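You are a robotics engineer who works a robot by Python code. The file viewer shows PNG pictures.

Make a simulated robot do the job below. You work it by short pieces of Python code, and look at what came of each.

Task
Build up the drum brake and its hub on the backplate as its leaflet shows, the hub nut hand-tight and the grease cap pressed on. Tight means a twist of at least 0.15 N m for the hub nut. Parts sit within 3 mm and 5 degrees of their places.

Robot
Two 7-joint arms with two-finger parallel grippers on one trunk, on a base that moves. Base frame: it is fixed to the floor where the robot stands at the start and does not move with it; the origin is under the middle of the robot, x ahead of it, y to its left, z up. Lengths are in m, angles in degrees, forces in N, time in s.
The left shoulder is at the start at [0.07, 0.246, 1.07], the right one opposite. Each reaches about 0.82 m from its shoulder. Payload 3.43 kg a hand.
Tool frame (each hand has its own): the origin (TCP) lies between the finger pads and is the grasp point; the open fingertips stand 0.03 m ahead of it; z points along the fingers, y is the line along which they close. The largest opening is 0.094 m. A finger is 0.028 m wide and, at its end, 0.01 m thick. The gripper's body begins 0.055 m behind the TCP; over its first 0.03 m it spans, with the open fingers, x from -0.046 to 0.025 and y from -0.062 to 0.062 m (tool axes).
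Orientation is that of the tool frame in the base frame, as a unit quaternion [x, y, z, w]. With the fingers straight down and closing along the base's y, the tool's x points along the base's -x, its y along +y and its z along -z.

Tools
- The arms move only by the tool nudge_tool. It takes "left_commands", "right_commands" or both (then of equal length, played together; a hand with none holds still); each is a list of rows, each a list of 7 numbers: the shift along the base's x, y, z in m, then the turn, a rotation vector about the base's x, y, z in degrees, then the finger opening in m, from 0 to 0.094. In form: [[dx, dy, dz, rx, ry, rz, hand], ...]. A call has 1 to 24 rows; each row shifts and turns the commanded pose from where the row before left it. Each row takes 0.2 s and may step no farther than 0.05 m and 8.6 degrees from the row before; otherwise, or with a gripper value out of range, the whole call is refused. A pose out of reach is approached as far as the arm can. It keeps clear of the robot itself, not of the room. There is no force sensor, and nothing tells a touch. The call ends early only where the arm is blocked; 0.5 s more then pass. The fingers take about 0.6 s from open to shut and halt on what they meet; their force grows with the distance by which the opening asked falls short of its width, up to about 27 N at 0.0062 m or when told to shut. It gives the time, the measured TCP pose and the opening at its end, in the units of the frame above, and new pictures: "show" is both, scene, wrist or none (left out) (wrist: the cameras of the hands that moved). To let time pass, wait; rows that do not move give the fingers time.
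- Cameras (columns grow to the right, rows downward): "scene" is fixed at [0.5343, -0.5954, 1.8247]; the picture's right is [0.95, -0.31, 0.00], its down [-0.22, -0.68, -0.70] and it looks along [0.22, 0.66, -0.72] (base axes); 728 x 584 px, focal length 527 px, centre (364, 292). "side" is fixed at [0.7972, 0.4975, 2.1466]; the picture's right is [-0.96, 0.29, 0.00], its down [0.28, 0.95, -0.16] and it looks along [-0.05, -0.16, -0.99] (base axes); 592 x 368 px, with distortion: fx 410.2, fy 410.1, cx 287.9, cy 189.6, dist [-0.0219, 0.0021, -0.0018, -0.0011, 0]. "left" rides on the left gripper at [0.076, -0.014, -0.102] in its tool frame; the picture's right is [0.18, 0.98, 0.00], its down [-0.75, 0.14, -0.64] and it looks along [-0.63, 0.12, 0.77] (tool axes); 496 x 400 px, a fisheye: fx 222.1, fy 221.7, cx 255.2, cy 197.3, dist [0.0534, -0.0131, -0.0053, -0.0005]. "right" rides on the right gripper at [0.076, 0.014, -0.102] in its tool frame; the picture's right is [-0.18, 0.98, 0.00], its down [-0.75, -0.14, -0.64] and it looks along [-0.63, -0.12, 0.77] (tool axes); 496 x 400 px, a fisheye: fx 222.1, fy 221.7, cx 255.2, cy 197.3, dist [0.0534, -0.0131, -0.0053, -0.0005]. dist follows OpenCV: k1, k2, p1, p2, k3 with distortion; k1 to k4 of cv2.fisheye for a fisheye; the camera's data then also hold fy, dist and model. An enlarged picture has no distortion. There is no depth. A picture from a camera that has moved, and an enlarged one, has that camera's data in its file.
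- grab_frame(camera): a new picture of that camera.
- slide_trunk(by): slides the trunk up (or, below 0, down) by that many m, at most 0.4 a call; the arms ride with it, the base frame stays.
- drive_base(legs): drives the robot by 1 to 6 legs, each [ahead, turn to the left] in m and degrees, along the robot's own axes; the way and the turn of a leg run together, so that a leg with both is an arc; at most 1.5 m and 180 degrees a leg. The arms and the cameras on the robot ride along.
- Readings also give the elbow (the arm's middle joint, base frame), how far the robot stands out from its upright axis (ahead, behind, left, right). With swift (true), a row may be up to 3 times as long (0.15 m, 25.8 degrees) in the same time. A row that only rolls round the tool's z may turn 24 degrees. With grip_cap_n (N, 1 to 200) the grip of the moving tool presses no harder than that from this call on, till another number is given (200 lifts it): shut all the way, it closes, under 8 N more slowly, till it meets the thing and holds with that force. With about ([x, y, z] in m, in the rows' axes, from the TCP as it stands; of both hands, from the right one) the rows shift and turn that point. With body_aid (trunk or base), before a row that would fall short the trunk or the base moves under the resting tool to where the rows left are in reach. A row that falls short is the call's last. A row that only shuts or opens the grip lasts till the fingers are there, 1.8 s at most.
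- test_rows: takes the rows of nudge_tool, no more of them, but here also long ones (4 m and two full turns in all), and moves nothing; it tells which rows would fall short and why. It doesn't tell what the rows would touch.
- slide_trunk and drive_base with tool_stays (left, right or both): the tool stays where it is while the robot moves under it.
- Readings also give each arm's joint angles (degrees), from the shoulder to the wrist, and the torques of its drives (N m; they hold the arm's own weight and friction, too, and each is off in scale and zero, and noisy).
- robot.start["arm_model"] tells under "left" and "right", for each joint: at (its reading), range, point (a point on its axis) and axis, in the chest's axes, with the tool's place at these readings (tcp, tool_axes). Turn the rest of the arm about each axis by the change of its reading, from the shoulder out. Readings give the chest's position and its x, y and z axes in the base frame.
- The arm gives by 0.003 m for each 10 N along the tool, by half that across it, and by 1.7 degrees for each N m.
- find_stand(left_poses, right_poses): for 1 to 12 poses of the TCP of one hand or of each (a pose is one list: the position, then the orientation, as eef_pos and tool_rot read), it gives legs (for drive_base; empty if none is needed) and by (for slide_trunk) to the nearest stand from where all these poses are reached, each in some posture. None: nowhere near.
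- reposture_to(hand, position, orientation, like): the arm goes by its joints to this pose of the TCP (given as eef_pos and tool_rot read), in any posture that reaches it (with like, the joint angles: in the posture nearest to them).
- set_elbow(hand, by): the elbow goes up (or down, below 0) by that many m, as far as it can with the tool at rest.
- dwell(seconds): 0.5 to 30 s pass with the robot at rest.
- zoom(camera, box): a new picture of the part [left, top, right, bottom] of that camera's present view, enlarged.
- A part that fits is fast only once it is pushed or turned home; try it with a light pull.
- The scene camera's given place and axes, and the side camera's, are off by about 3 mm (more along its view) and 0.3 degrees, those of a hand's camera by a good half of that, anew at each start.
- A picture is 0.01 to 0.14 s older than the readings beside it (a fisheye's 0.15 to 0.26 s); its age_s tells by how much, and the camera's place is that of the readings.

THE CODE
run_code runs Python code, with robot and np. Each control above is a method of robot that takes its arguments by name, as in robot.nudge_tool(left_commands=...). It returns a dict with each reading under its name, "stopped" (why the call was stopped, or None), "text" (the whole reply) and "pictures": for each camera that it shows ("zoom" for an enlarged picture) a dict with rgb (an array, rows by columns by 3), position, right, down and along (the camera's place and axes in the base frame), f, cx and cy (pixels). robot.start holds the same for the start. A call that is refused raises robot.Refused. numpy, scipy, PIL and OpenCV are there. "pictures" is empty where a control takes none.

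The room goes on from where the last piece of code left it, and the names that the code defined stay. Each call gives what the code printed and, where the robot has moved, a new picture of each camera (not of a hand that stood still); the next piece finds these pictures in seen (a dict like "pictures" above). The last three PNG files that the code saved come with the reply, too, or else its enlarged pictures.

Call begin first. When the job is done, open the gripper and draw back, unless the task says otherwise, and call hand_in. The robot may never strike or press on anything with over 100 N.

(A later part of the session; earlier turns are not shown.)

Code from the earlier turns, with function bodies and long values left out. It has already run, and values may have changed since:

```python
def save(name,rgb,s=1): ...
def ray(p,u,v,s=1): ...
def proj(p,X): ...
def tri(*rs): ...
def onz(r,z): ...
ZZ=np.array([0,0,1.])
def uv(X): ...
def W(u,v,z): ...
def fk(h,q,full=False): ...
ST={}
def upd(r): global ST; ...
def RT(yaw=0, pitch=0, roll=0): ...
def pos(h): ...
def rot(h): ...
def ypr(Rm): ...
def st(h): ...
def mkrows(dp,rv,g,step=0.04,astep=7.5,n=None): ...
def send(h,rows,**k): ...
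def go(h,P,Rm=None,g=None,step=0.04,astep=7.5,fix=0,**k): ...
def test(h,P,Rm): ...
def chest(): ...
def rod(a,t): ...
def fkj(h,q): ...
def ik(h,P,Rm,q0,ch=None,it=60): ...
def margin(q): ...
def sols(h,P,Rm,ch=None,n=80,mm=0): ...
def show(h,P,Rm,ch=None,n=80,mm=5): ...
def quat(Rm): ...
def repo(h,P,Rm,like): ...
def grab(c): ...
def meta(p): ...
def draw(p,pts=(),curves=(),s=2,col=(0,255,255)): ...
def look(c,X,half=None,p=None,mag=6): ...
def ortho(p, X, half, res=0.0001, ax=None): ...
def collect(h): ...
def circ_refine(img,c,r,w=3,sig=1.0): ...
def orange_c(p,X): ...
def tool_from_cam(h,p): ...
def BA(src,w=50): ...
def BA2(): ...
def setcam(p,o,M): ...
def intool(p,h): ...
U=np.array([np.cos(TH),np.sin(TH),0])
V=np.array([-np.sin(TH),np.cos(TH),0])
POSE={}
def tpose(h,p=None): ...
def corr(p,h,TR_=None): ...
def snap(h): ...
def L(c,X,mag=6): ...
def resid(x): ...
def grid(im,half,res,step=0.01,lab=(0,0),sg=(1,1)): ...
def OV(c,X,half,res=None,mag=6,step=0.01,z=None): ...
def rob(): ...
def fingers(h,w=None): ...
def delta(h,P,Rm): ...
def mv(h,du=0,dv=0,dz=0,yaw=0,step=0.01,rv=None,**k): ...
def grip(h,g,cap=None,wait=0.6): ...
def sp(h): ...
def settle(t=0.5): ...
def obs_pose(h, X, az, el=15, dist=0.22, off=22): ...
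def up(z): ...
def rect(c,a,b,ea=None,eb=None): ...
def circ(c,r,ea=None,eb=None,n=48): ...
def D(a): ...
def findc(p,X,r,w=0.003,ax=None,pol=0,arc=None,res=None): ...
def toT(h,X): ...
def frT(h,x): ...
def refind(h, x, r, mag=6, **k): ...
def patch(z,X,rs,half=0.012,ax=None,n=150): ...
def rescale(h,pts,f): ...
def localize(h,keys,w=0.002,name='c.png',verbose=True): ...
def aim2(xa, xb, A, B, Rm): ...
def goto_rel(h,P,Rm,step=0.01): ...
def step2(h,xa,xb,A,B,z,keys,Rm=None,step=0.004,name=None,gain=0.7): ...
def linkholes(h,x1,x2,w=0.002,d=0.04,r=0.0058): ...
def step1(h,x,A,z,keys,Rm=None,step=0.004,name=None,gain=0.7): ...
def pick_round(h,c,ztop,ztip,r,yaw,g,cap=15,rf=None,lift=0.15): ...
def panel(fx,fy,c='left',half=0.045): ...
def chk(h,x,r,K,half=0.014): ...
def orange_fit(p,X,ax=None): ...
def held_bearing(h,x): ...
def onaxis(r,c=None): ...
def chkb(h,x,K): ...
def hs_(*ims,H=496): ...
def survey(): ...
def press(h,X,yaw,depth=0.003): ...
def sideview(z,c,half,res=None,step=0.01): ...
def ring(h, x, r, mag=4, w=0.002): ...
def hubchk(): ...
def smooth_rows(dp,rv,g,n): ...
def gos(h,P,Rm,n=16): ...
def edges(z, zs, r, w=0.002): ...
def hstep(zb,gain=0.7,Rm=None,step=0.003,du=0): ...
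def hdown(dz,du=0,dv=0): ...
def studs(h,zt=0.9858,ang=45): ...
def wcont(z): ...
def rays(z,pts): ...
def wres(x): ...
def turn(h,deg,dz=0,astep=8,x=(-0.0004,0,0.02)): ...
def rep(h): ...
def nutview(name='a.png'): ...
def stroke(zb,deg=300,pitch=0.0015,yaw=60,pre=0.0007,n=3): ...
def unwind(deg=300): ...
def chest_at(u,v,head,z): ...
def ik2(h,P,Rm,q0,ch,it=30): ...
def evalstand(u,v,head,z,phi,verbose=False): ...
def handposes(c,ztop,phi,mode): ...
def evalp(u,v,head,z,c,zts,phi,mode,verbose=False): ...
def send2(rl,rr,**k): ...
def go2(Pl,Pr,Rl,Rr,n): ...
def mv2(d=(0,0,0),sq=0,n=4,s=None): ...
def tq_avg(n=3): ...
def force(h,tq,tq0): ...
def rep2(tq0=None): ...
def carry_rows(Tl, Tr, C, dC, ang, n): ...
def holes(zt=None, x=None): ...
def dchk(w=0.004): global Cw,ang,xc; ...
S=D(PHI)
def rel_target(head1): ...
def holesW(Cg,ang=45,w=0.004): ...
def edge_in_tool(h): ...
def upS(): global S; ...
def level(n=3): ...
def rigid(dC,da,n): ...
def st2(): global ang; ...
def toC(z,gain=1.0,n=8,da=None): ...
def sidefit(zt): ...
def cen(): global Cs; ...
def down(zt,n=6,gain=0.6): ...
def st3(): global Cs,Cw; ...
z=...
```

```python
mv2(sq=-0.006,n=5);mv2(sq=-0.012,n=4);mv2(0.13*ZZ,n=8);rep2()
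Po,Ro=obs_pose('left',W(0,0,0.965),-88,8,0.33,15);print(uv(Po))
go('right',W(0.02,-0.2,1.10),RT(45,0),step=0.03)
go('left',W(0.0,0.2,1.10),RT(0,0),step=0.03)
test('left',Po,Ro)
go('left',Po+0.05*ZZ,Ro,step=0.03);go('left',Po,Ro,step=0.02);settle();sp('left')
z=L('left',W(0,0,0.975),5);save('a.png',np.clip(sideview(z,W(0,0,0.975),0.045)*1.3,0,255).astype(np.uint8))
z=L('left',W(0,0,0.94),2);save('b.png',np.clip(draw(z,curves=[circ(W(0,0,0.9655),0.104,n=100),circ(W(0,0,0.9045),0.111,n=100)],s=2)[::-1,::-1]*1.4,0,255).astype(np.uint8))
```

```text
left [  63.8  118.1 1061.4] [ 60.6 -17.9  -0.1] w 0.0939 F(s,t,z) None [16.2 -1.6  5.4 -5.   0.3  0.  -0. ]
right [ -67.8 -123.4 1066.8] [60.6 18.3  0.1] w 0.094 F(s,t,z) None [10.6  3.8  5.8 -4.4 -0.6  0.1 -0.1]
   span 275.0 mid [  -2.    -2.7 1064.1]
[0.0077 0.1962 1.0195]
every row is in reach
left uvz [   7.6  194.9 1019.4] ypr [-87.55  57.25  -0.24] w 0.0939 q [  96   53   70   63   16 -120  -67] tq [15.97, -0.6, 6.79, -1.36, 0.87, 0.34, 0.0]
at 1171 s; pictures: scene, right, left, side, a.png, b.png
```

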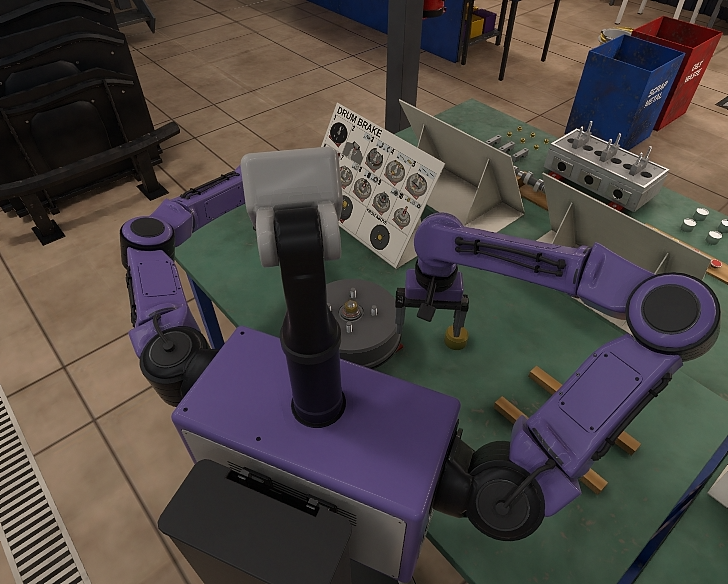

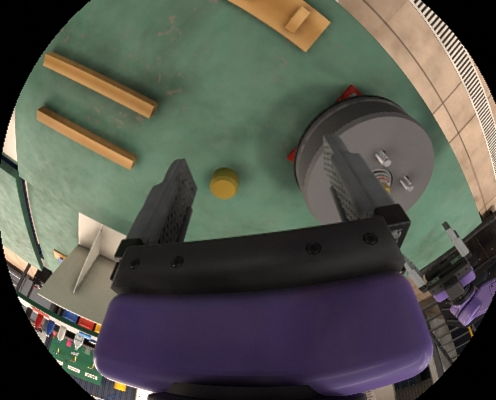

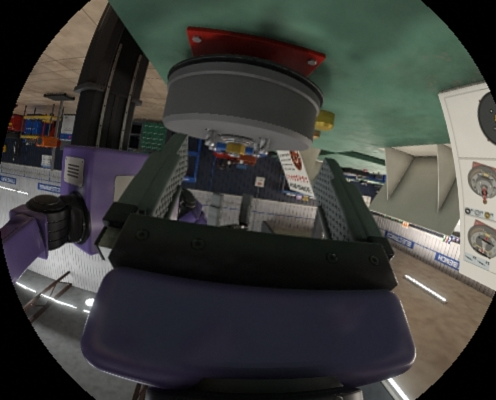

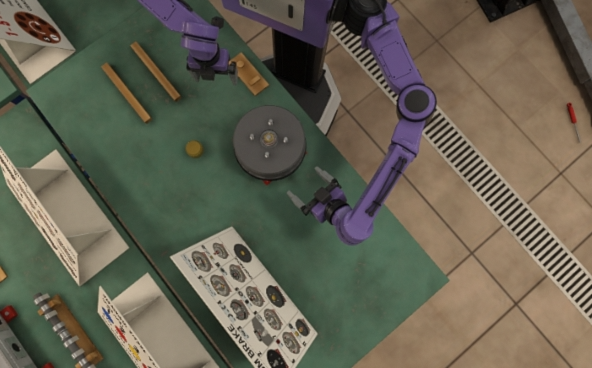

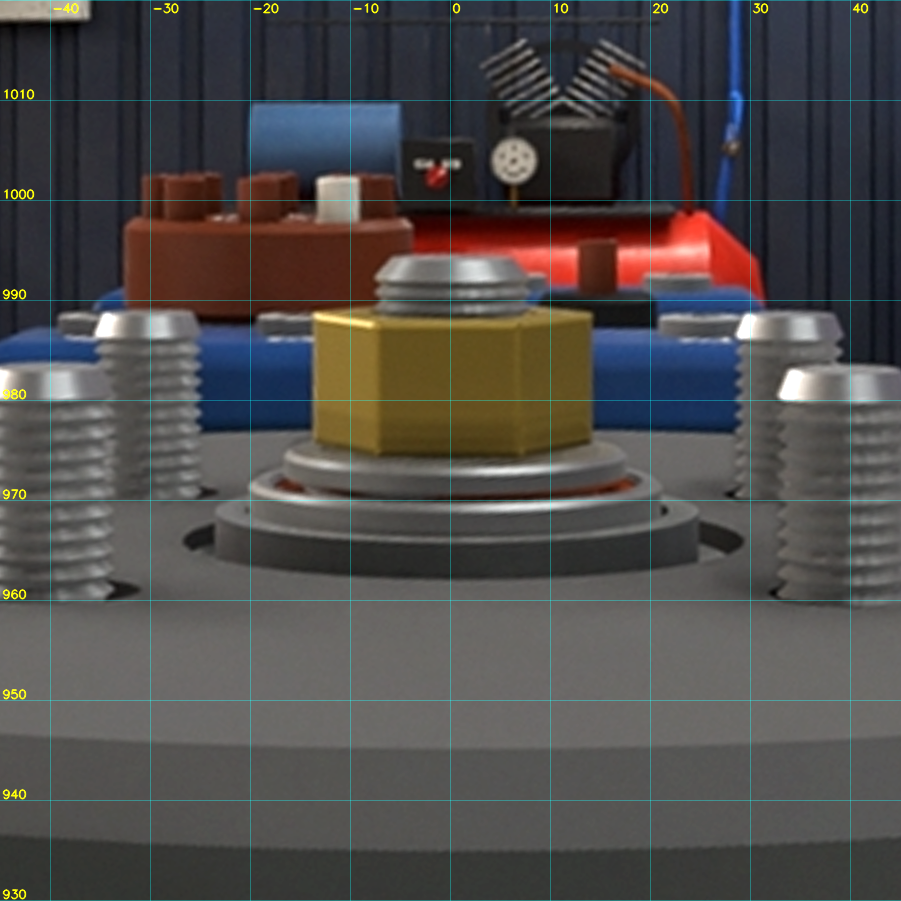

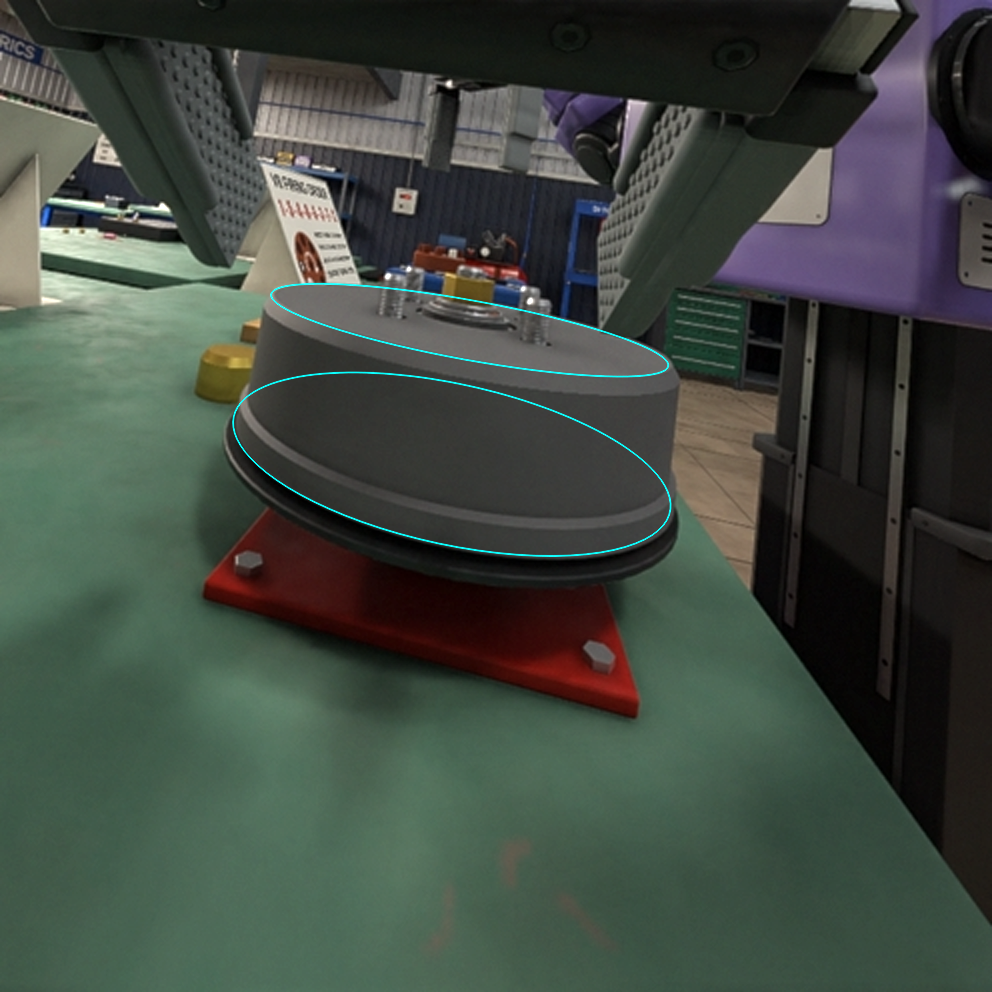

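```python
r=upd(robot.drive_base(legs=[[0,13]],tool_stays='both'));rob();sp('left');sp('right')
Xc=W(0.1916,-0.1503,0.8833)
test('right',W(0.1916,-0.1503,0.97),RT(90))
go('right',W(0.1916,-0.1503,1.05),RT(90),step=0.03,g=0.075);go('right',W(0.1916,-0.1503,0.96),RT(90),step=0.03);settle();sp('right')
z=L('right',Xc-0.015*ZZ,4)
save('a.png',draw(z,curves=[circ(Xc,0.023),circ(Xc-0.004*ZZ,0.027),circ(Xc-0.0326*ZZ,0.027)],s=2))
save('b.png',OV('right',Xc,0.04,z=z))
```

```text
robot u,v [-0.335 -0.312] heading 39.8 chest z 1.1678
left uvz [   6.8  194.4 1019.7] ypr [-87.87  57.19  -0.42] w 0.0939 q [  91   21   71   32   30 -139  -60] tq [18.8, -0.67, 4.14, -2.13, 0.94, 0.3, 0.0]
right uvz [  19.  -200.4 1100.2] ypr [45.33  0.2   0.43] w 0.094 q [147  47  58 131 -26 -93  91] tq [10.24, -1.29, 5.91, -4.26, -0.16, -0.06, -0.12]
every row is in reach
right uvz [ 194.  -150.7  959.4] ypr [90.04  0.09  0.04] w 0.075 q [110  48  61 102 -53 -89  26] tq [15.66, -0.76, 8.37, -1.14, -0.25, -0.07, -0.12]
at 1178 s; pictures: scene, right, side, a.png, b.png
```

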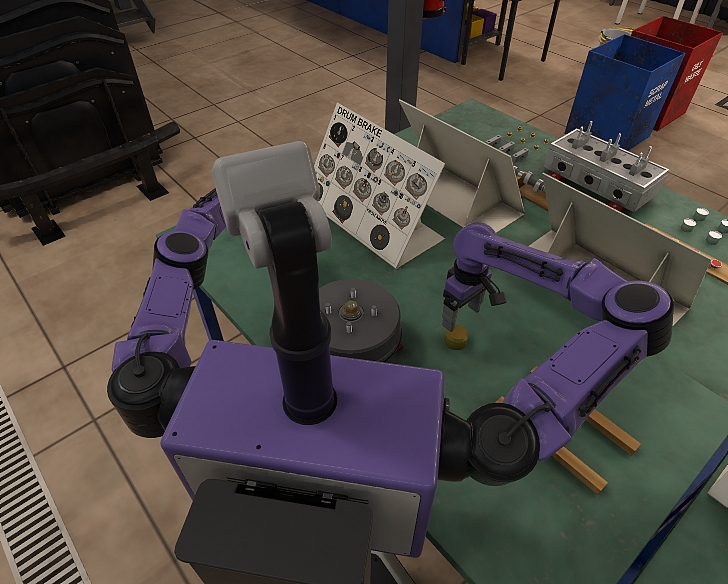

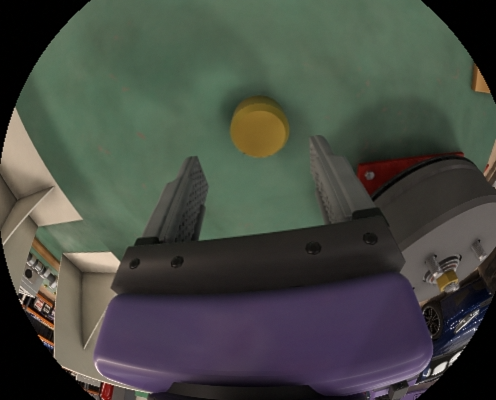

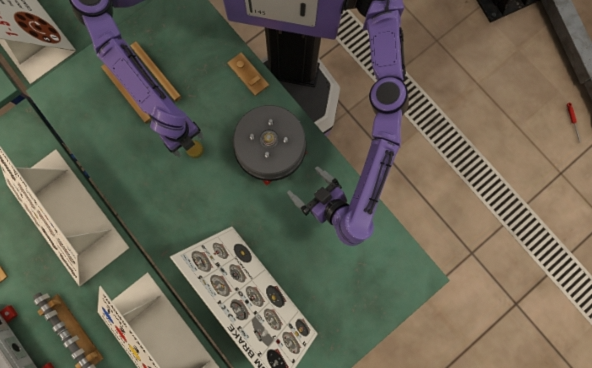

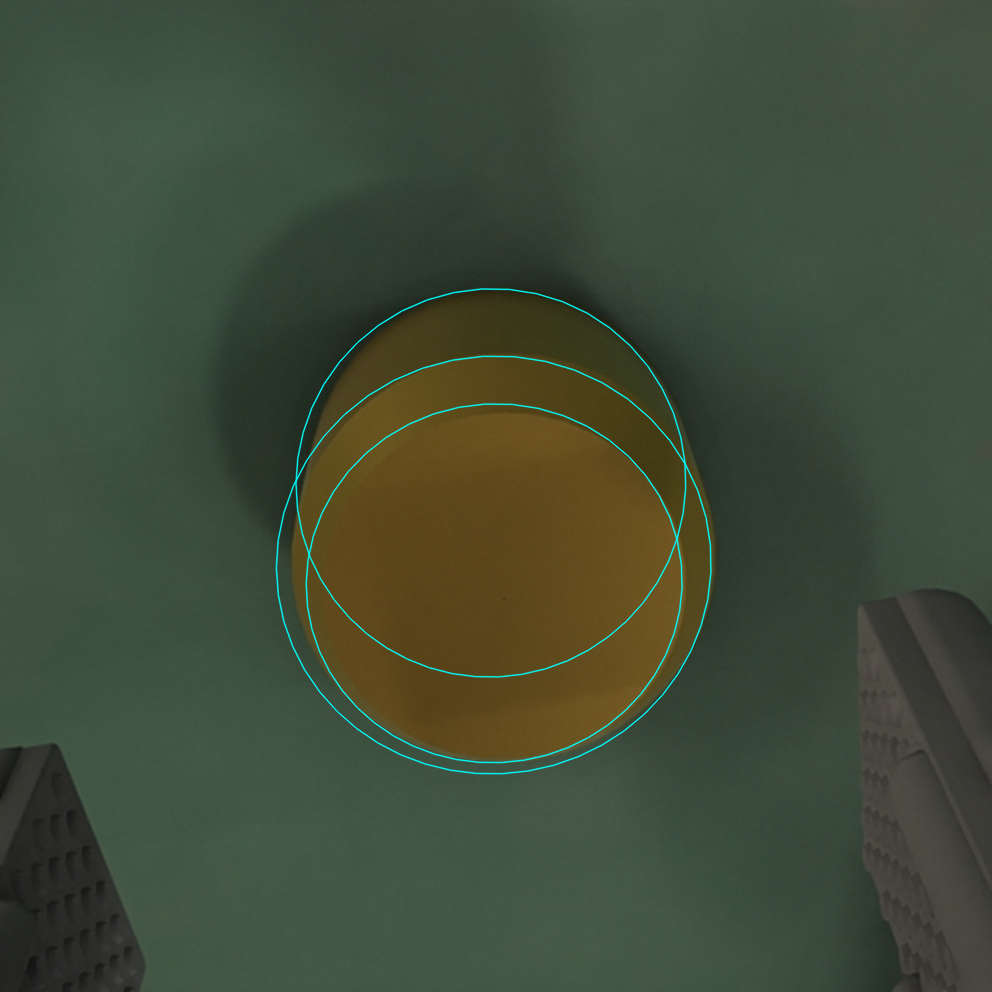

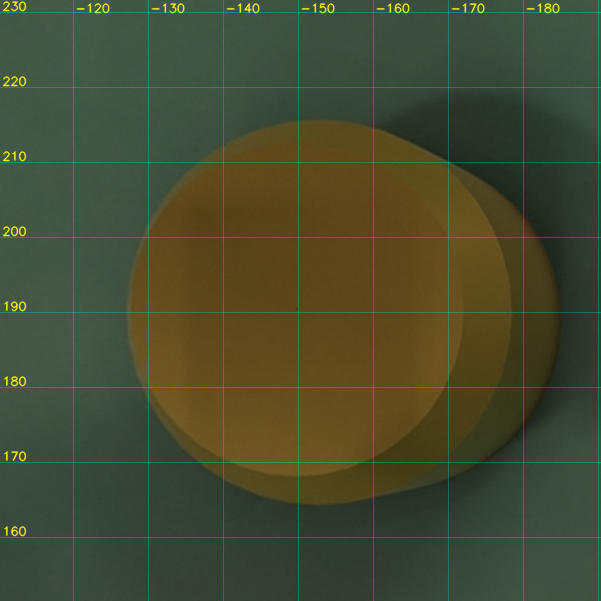

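```python
c=W(0.1903,-0.1498,0)
xg_=pick_round('right',c,0.8833,0.8615,0.0265,90,0.07,cap=20,rf=0.0222,lift=0.17)
y,r,z=ring('right',xg_,0.0222,mag=3);print(y*1000,r*1000)
save('a.png',draw(z,curves=[circ(frT('right',y),r),circ(frT('right',y)-0.0326*ZZ,0.0265)],s=2))
```

```text
right uvz [ 192.4 -150.7  892.9] ypr [89.93  0.2  -0.23] w 0.0699 q [104  46  59 101 -62 -80  24] tq [15.86, -0.51, 8.27, -1.16, -0.29, -0.03, -0.11]
right width 0.0514
right uvz [ 191.  -150.3  892.3] ypr [89.93  0.2  -0.24] w 0.0514 q [104  46  59 100 -62 -80  24] tq [15.8, 0.26, 7.74, -0.82, -0.32, 0.04, -0.13]
[-0.7471 -0.9048  8.9685]
right uvz [ 192.1 -150.4 1061.8] ypr [90.07  0.18 -0.22] w 0.0514 q [ 123   47   63  101  -38 -101   29] tq [15.27, -1.37, 8.36, -2.17, -0.29, -0.02, -0.13]
[-0.6916 -0.9048  8.9685]
[-0.5718 -0.8648  8.9685] 22.41976977128849
at 1187 s; pictures: scene, right, side, b.png, a.png
```

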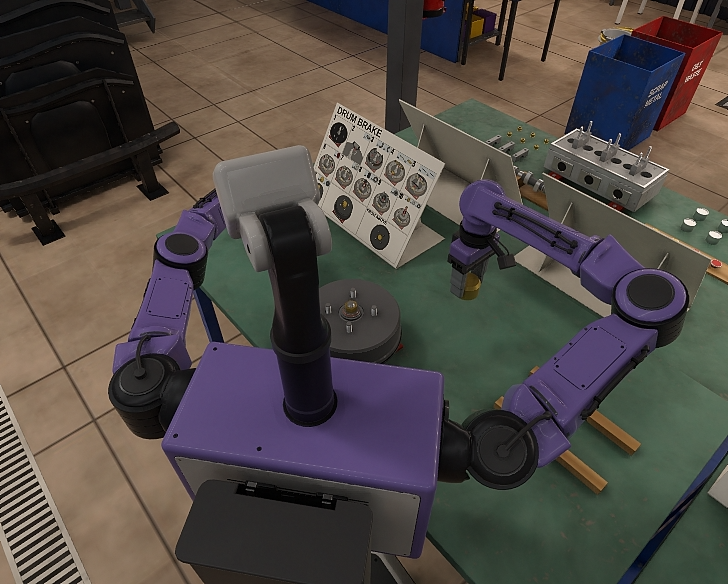

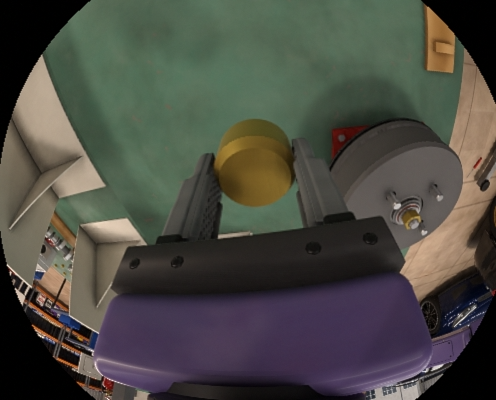

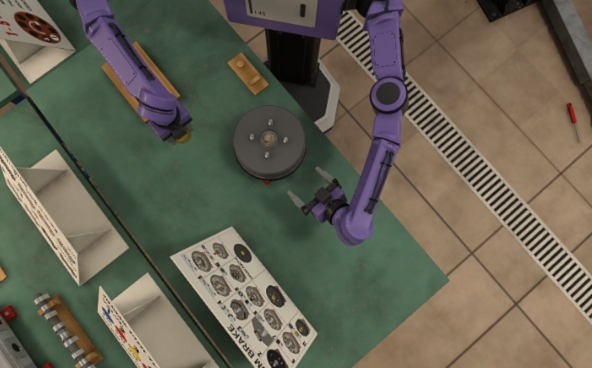

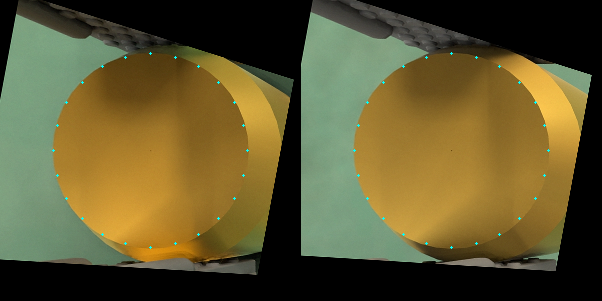

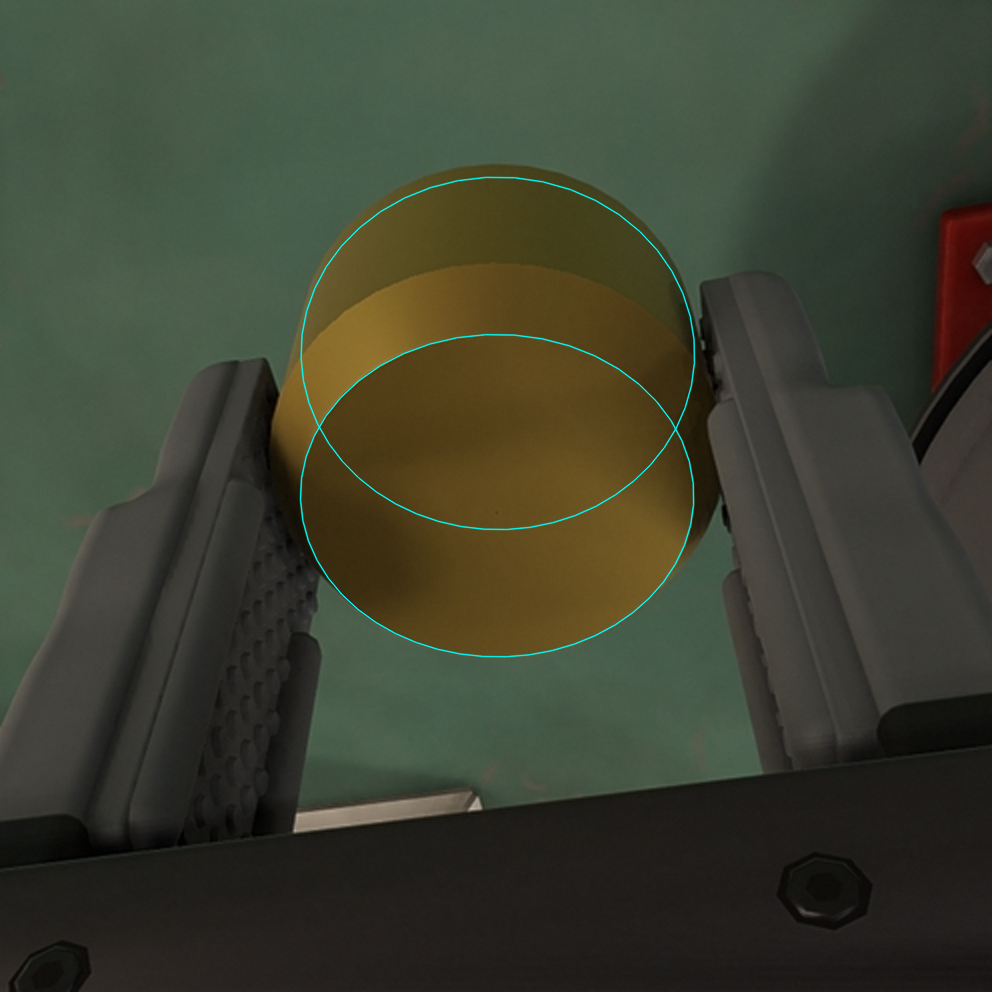

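```python
Rg=RT(90)
def capfit():
    T,Rt=POSE['right'];X=frT('right',xgb);z=L('right',X+0.015*Rt[:,0],4)
    ax=(-Rt[:,1],Rt[:,0]);Y=findc(z,X,0.0265,0.003,ax=ax,arc=(35,145));return toT('right',Y),z
xgb=np.array([0.001,-0.0006,0.0416]);y,z=capfit();print(y*1000)
test('right',W(0,0,1.05),Rg)
go('right',W(0,0,1.062),Rg,step=0.025);settle();go('right',W(0,0,1.003)-Rg@xgb,Rg,step=0.006);settle();sp('right')
print(uv(frT('right',xgb))*1000)
snap('left');z=L('left',W(0,0,1.0),5);save('a.png',np.clip(sideview(z,W(0,0,1.0),0.045)*1.3,0,255).astype(np.uint8))
save('b.png',L('right',W(0,-0.02,0.98),2.5)['rgb'])
```

```text
[ 0.9338 -0.4675 41.6   ]
every row is in reach
right uvz [  -0.8    1.7 1045.8] ypr [90.12 -0.38  0.09] w 0.0514 q [120  11  69  92 -33 -91  48] tq [16.57, 3.88, 7.06, -3.84, -0.3, -0.04, -0.15]
[  -0.2566    0.3951 1004.1969]
at 1191 s; pictures: scene, right, side, a.png, b.png
```

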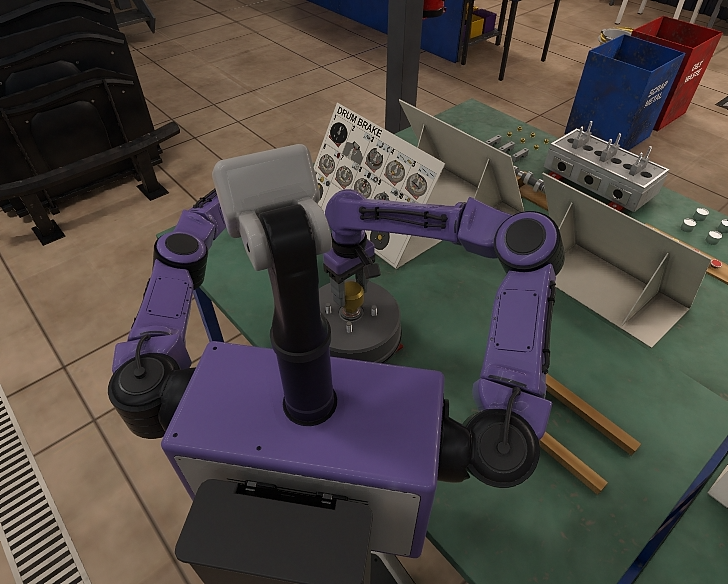

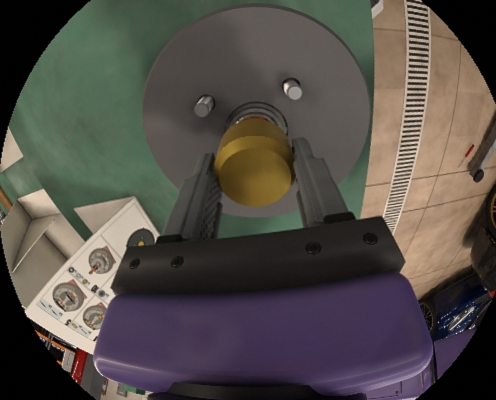

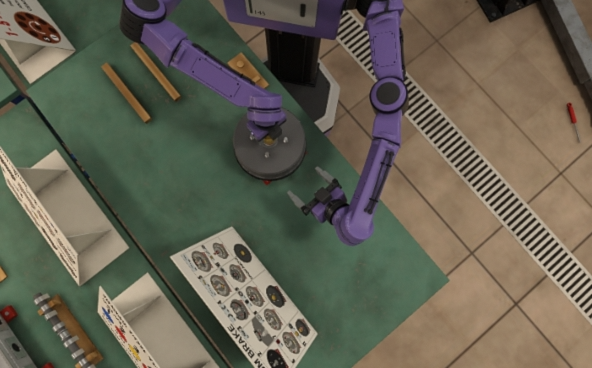

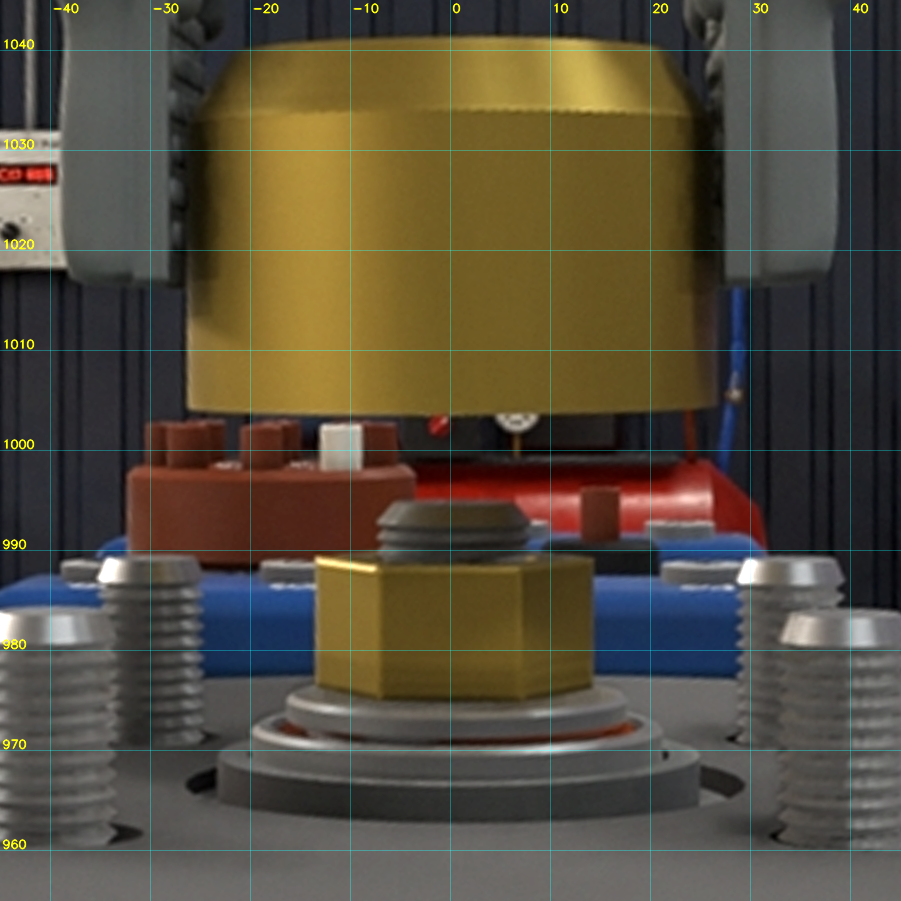

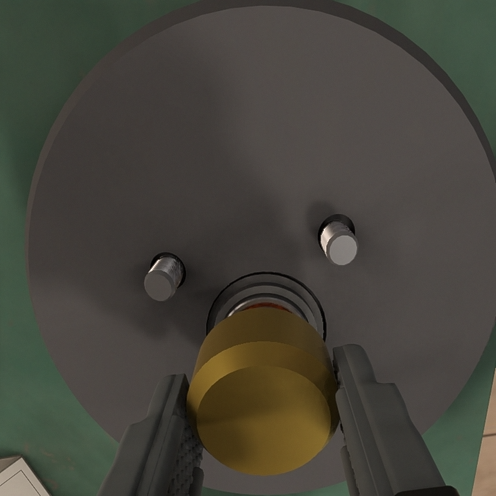

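```python
xgb=np.array([0.00095,-0.0005,0.0416])
def hubc():
    h='right';snap(h);out=[];ims=[]
    for a in(-45,-135):
        X=W(-0.0004,-0.0003,0.9858)+0.05*D(a);z=L(h,X,6);Y=findc(z,X,0.0048,0.002);out.append(Y);ims.append(patch(z,Y,0.0048,half=0.01,n=100))
    save('c.png',np.hstack(ims))
    d=out[0]-out[1];sp_=np.linalg.norm(d);d/=sp_
    c=(out[0]+out[1])/2+np.cross(ZZ,d)*0.05/np.sqrt(2)
    e=frT(h,xgb)-c;print('hub',(uv(c)*1000).round(2)[:2],'spacing',round(sp_*1000,2),'cap err u,v',round(e@U*1000,2),round(e@V*1000,2),'bottom z',round(frT(h,xgb)[2]*1000,1),ypr(POSE[h][1]).round(2),ST['right_joint torques'])
    return c
def capstep(z,gain=0.8,step=0.004):
    global HC
    T,Rt=POSE['right'];P=np.r_[HC[:2],z]-Rg@xgb;P[:2]=T[:2]+gain*(P-T)[:2]
    goto_rel('right',P,Rg,step);settle();HC=hubc()
def capview(n='a.png'):
    snap('left');z=L('left',W(0,0,0.985),5);im=np.clip(sideview(z,W(0,0,0.985),0.04,res=0.04/350,step=0.005)*1.3,0,255).astype(np.uint8);save(n,im);return im
HC=hubc();capstep(0.985,step=0.005);capstep(0.9735,step=0.003);capview()
save('b.png',L('right',W(0,-0.024,0.97),4)['rgb'])
```

```text
hub [-1.08  1.1 ] spacing 71.07 cap err u,v 0.72 -0.65 bottom z 1004.2 [90.12 -0.38  0.09] [16.57, 3.88, 7.06, -3.84, -0.3, -0.04, -0.15]
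hub [0.63 1.18] spacing 71.33 cap err u,v -0.23 -1.64 bottom z 986.0 [90.06  0.31  0.06] [16.27, 3.71, 7.69, -3.59, -0.25, 0.07, -0.16]
hub [-0.5   0.48] spacing 70.79 cap err u,v -0.05 1.54 bottom z 972.8 [90.14  0.35  0.15] [16.63, 3.16, 7.32, -3.68, -0.28, 0.06, -0.16]
at 1195 s; pictures: scene, right, side, c.png, a.png, b.png
```

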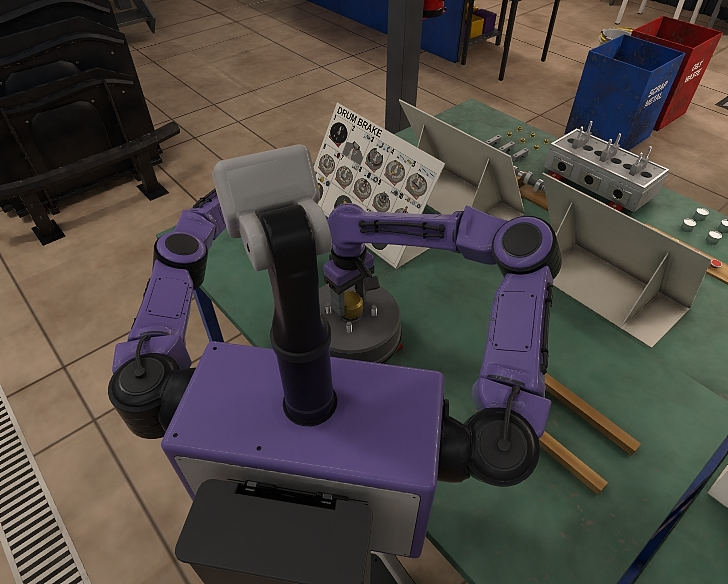

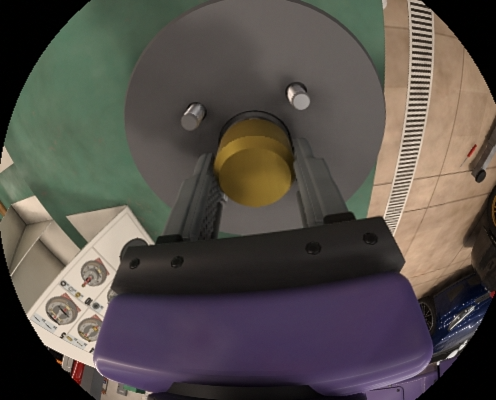

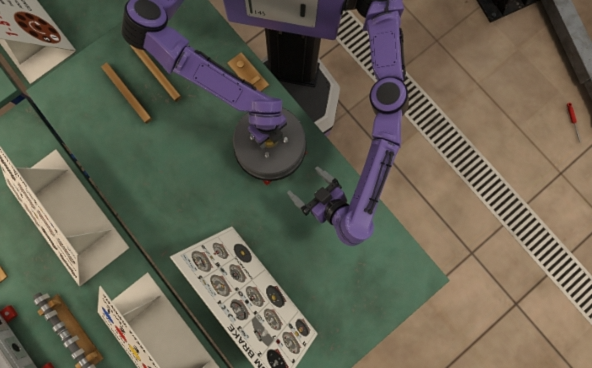

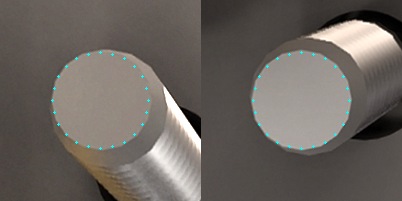

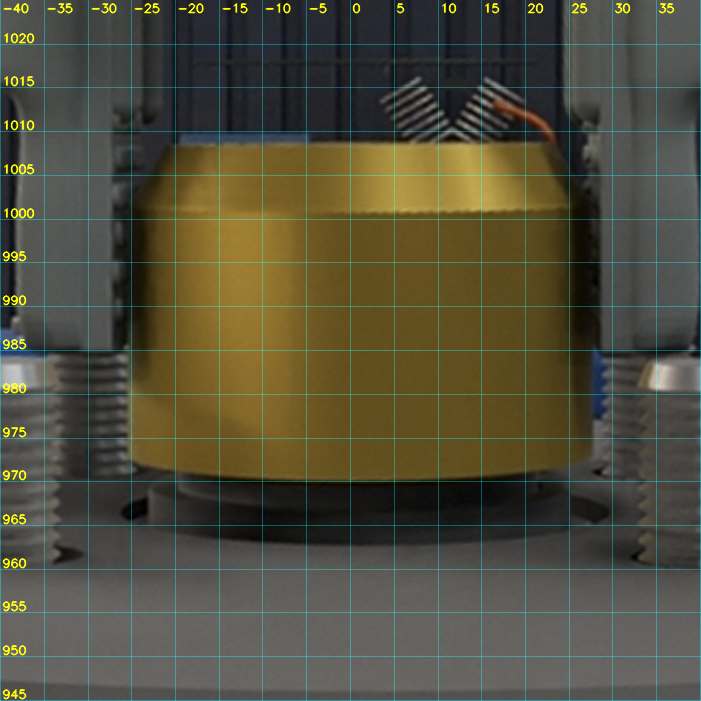

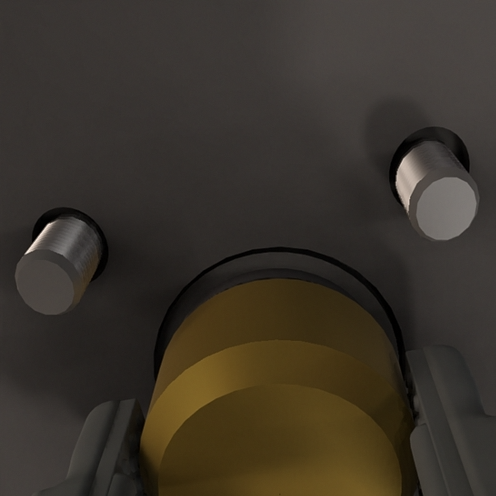

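```python
def pilot():
    X=W(0,0,0.9635);z=L('right',X-0.024*V,4);Y=findc(z,X,0.0272,0.0025,arc=(-45,45),pol=-1,res=0.0001)
    e=frT('right',xgb)-Y;print('  pilot',(uv(Y)*1000).round(2)[:2],'cap err',round(e@U*1000,2),round(e@V*1000,2));save('b.png',patch(z,Y,0.0272,half=0.035,n=300));return Y
pilot()
capstep(0.9715,gain=0.9,step=0.001);pilot();capview();
```

```text
pilot [-0.32  0.5 ] cap err -0.23 1.52
hub [-0.33  0.41] spacing 71.27 cap err u,v -0.29 -0.37 bottom z 971.9 [90.08 -0.39  0.03] [16.29, 2.94, 7.79, -3.35, -0.32, -0.01, -0.12]
  pilot [-0.18  0.44] cap err -0.44 -0.4
at 1196 s; pictures: scene, side, c.png, b.png, a.png
```

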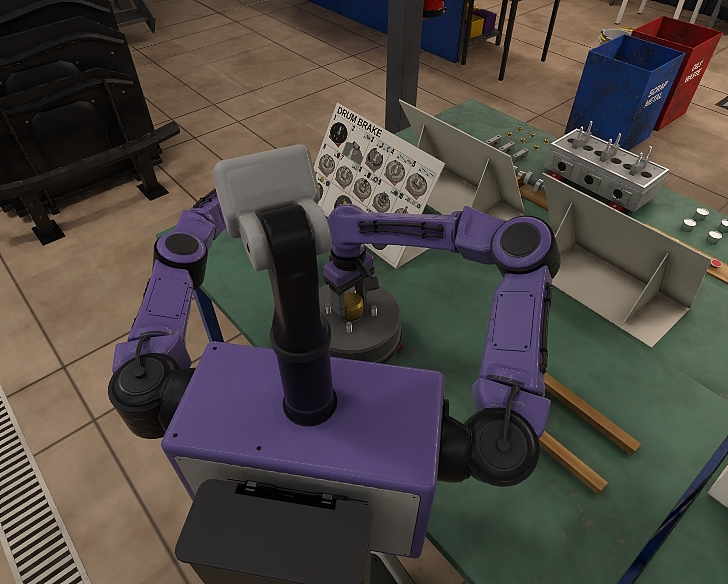

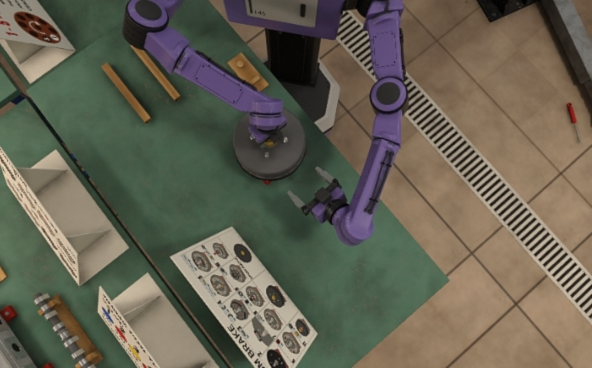

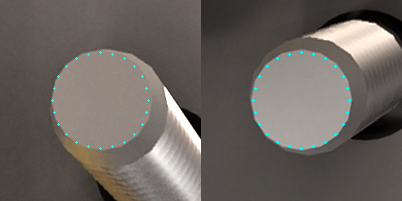

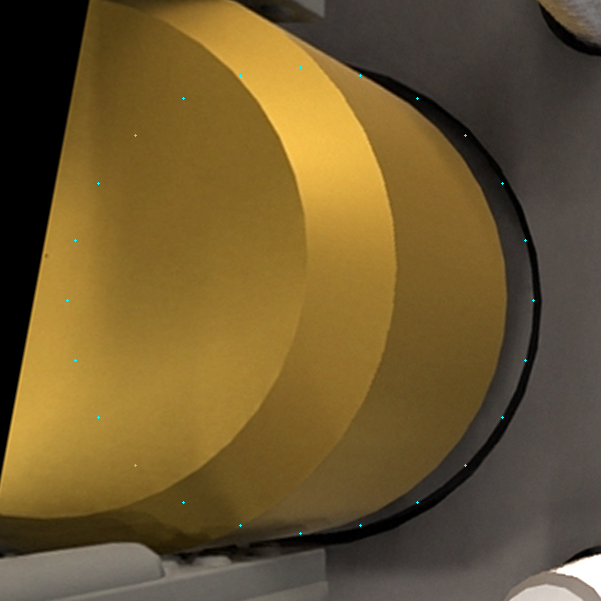

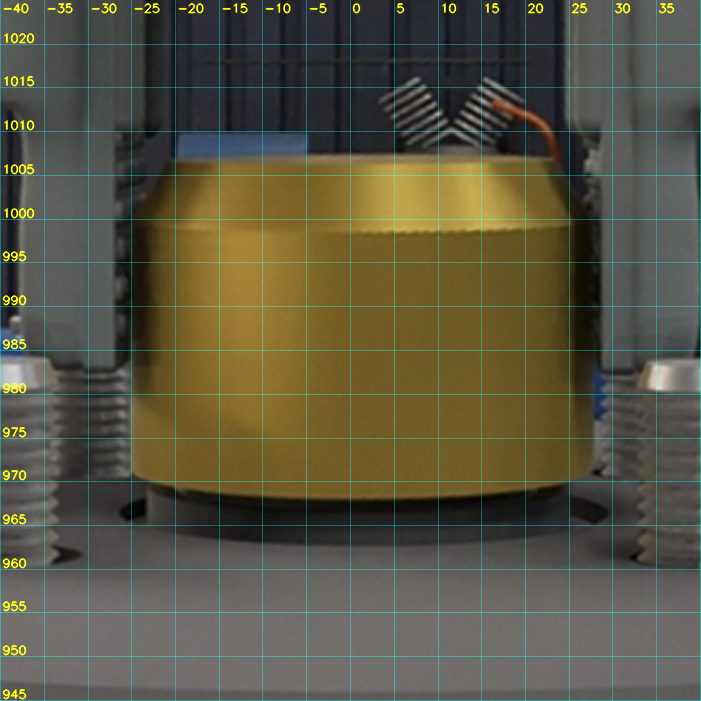

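```python
tq0=np.mean([tq_avg(2)['right'] for i in range(1)],0)
for i in range(5):
    zc=frT('right',xgb)[2]
    capstep(zc-0.002,gain=0.5,step=0.001);F=force('right',tq_avg(2)['right'],tq0);print('   Fz',F.round(1))
    if F[2]<-5: break
pilot();capview();
```

```text
hub [-0.84  0.13] spacing 71.21 cap err u,v -0.17 -1.18 bottom z 969.8 [89.46 -0.06 -0.24] [15.97, 2.88, 7.72, -3.43, -0.25, 0.06, -0.13]
   Fz [ 0.4 -0.1 -0.6]
hub [0.01 0.63] spacing 71.19 cap err u,v 0.14 -0.91 bottom z 969.4 [90.47  0.28  0.16] [14.03, 2.4, 6.24, -2.0, -0.13, 0.2, -0.18]
   Fz [-0.6  0.4 -5.3]
  pilot [0.72 2.4 ] cap err -0.57 -2.68
at 1201 s; pictures: scene, side, c.png, b.png, a.png
```

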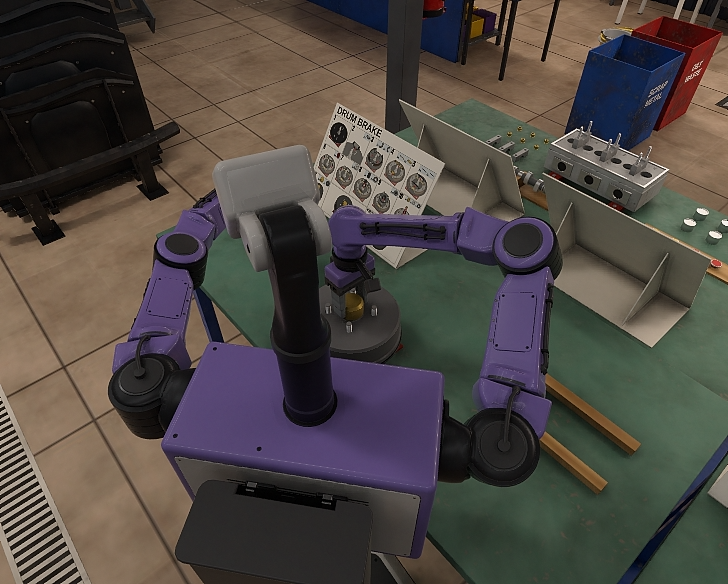

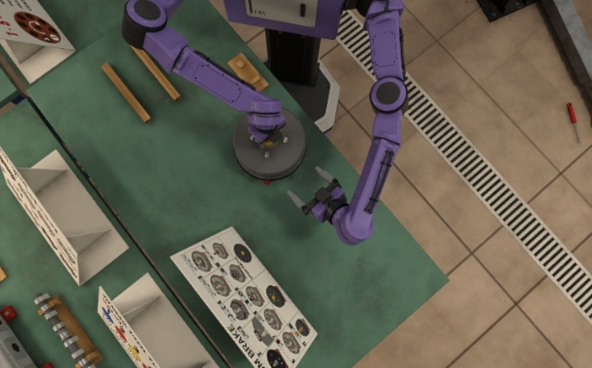

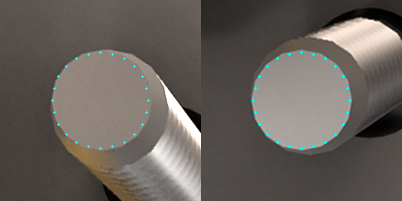

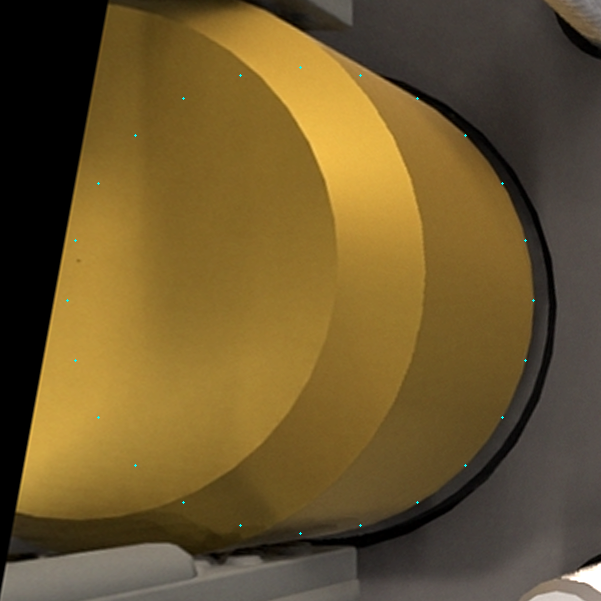

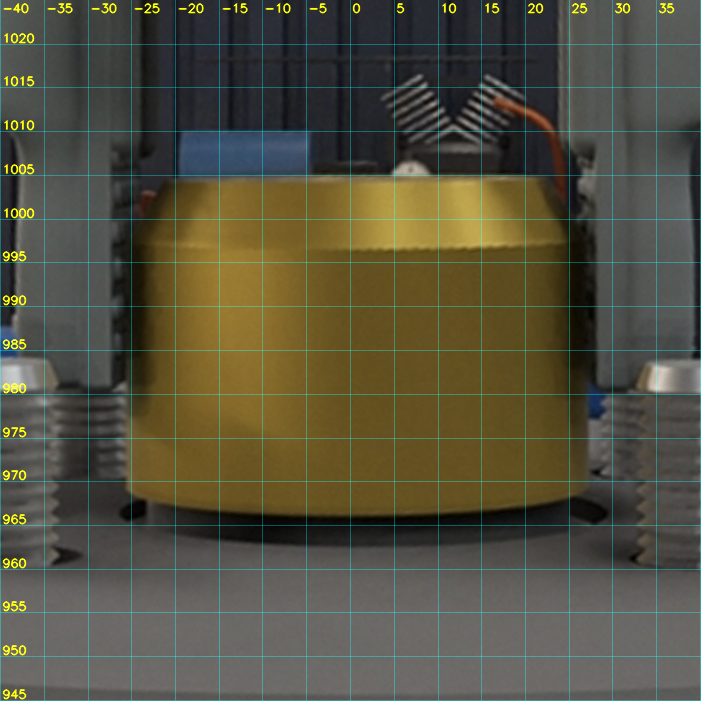

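```python
mv('right',dv=0.001,dz=0.0005,step=0.0005);settle();HC=hubc();print(force('right',tq_avg(2)['right'],tq0).round(1))
capview();
```

```text
hub [-0.5  -0.01] spacing 71.17 cap err u,v 0.13 0.34 bottom z 968.3 [90.53  0.01  0.4 ] [16.65, 2.85, 8.0, -3.58, -0.4, 0.14, -0.18]
[0.7 0.5 0.4]
at 1202 s; pictures: scene, side, c.png, a.png
```

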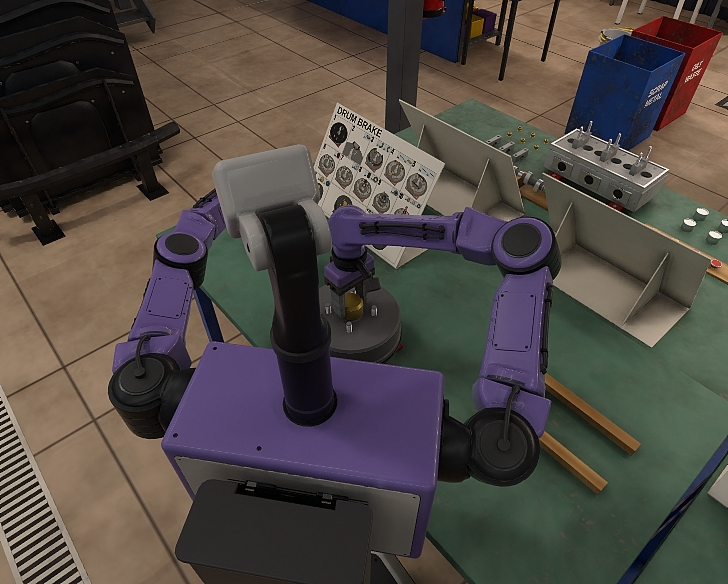

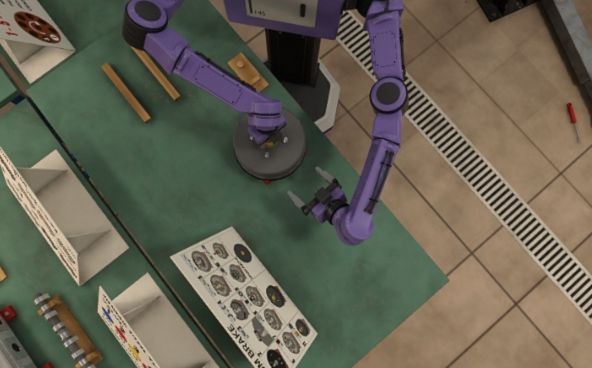

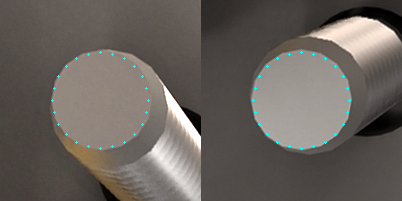

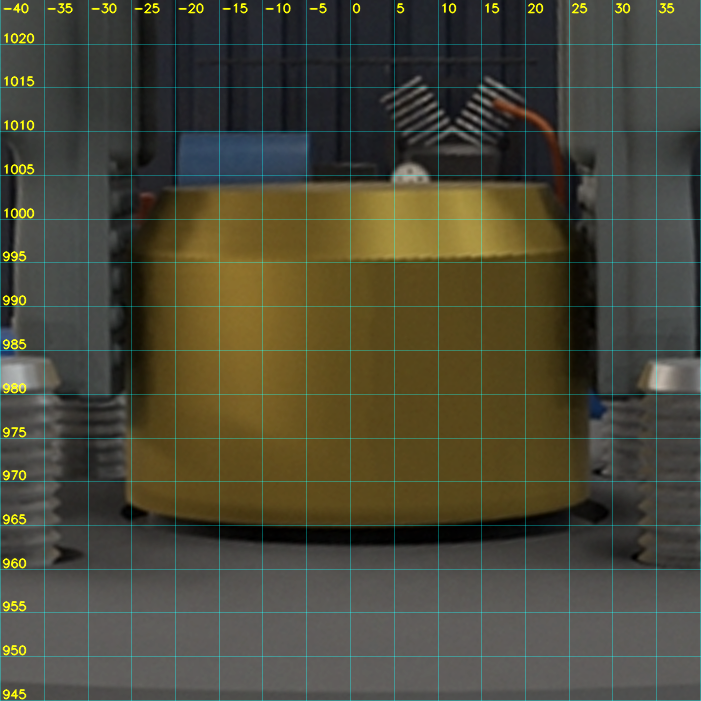

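```python
for i in range(6):
    mv('right',dz=-0.0015,step=0.0005);settle();HC=hubc();F=force('right',tq_avg(2)['right'],tq0);print('   F',F.round(1))
    if F[2]<-8: break
capview();y,z=capfit();print(y*1000)
```

```text
hub [-0.65  0.67] spacing 70.79 cap err u,v -0.18 0.56 bottom z 966.7 [90.53 -0.03  0.53] [16.65, 3.61, 7.83, -3.88, -0.66, 0.16, -0.15]
   F [ 1.5 -0.5  0.2]
hub [-0.84  0.4 ] spacing 71.23 cap err u,v 0.1 0.26 bottom z 966.0 [90.54  0.    0.47] [16.31, 2.27, 7.88, -2.87, -0.37, 0.15, -0.12]
   F [ 0.5  0.3 -0.9]
hub [-0.34  0.35] spacing 71.65 cap err u,v 0.27 0.08 bottom z 965.3 [90.53  0.05  0.4 ] [15.88, 2.62, 7.14, -3.29, -0.24, 0.2, -0.1]
   F [ 0.3  0.3 -1.6]
hub [-0.39  0.86] spacing 71.25 cap err u,v 0.35 0.23 bottom z 964.8 [90.51  0.1   0.15] [15.45, 2.25, 7.69, -2.89, -0.1, 0.44, -0.13]
   F [ 1.2  1.9 -2.9]
hub [-0.87  0.12] spacing 71.17 cap err u,v 0.24 0.35 bottom z 964.3 [90.57  0.06 -0.16] [12.73, 1.44, 6.14, -2.18, -0.07, 0.51, -0.18]
   F [ 1.4  2.3 -8.2]
[ 1.9437  0.3613 41.6   ]
at 1211 s; pictures: scene, right, side, c.png, a.png
```

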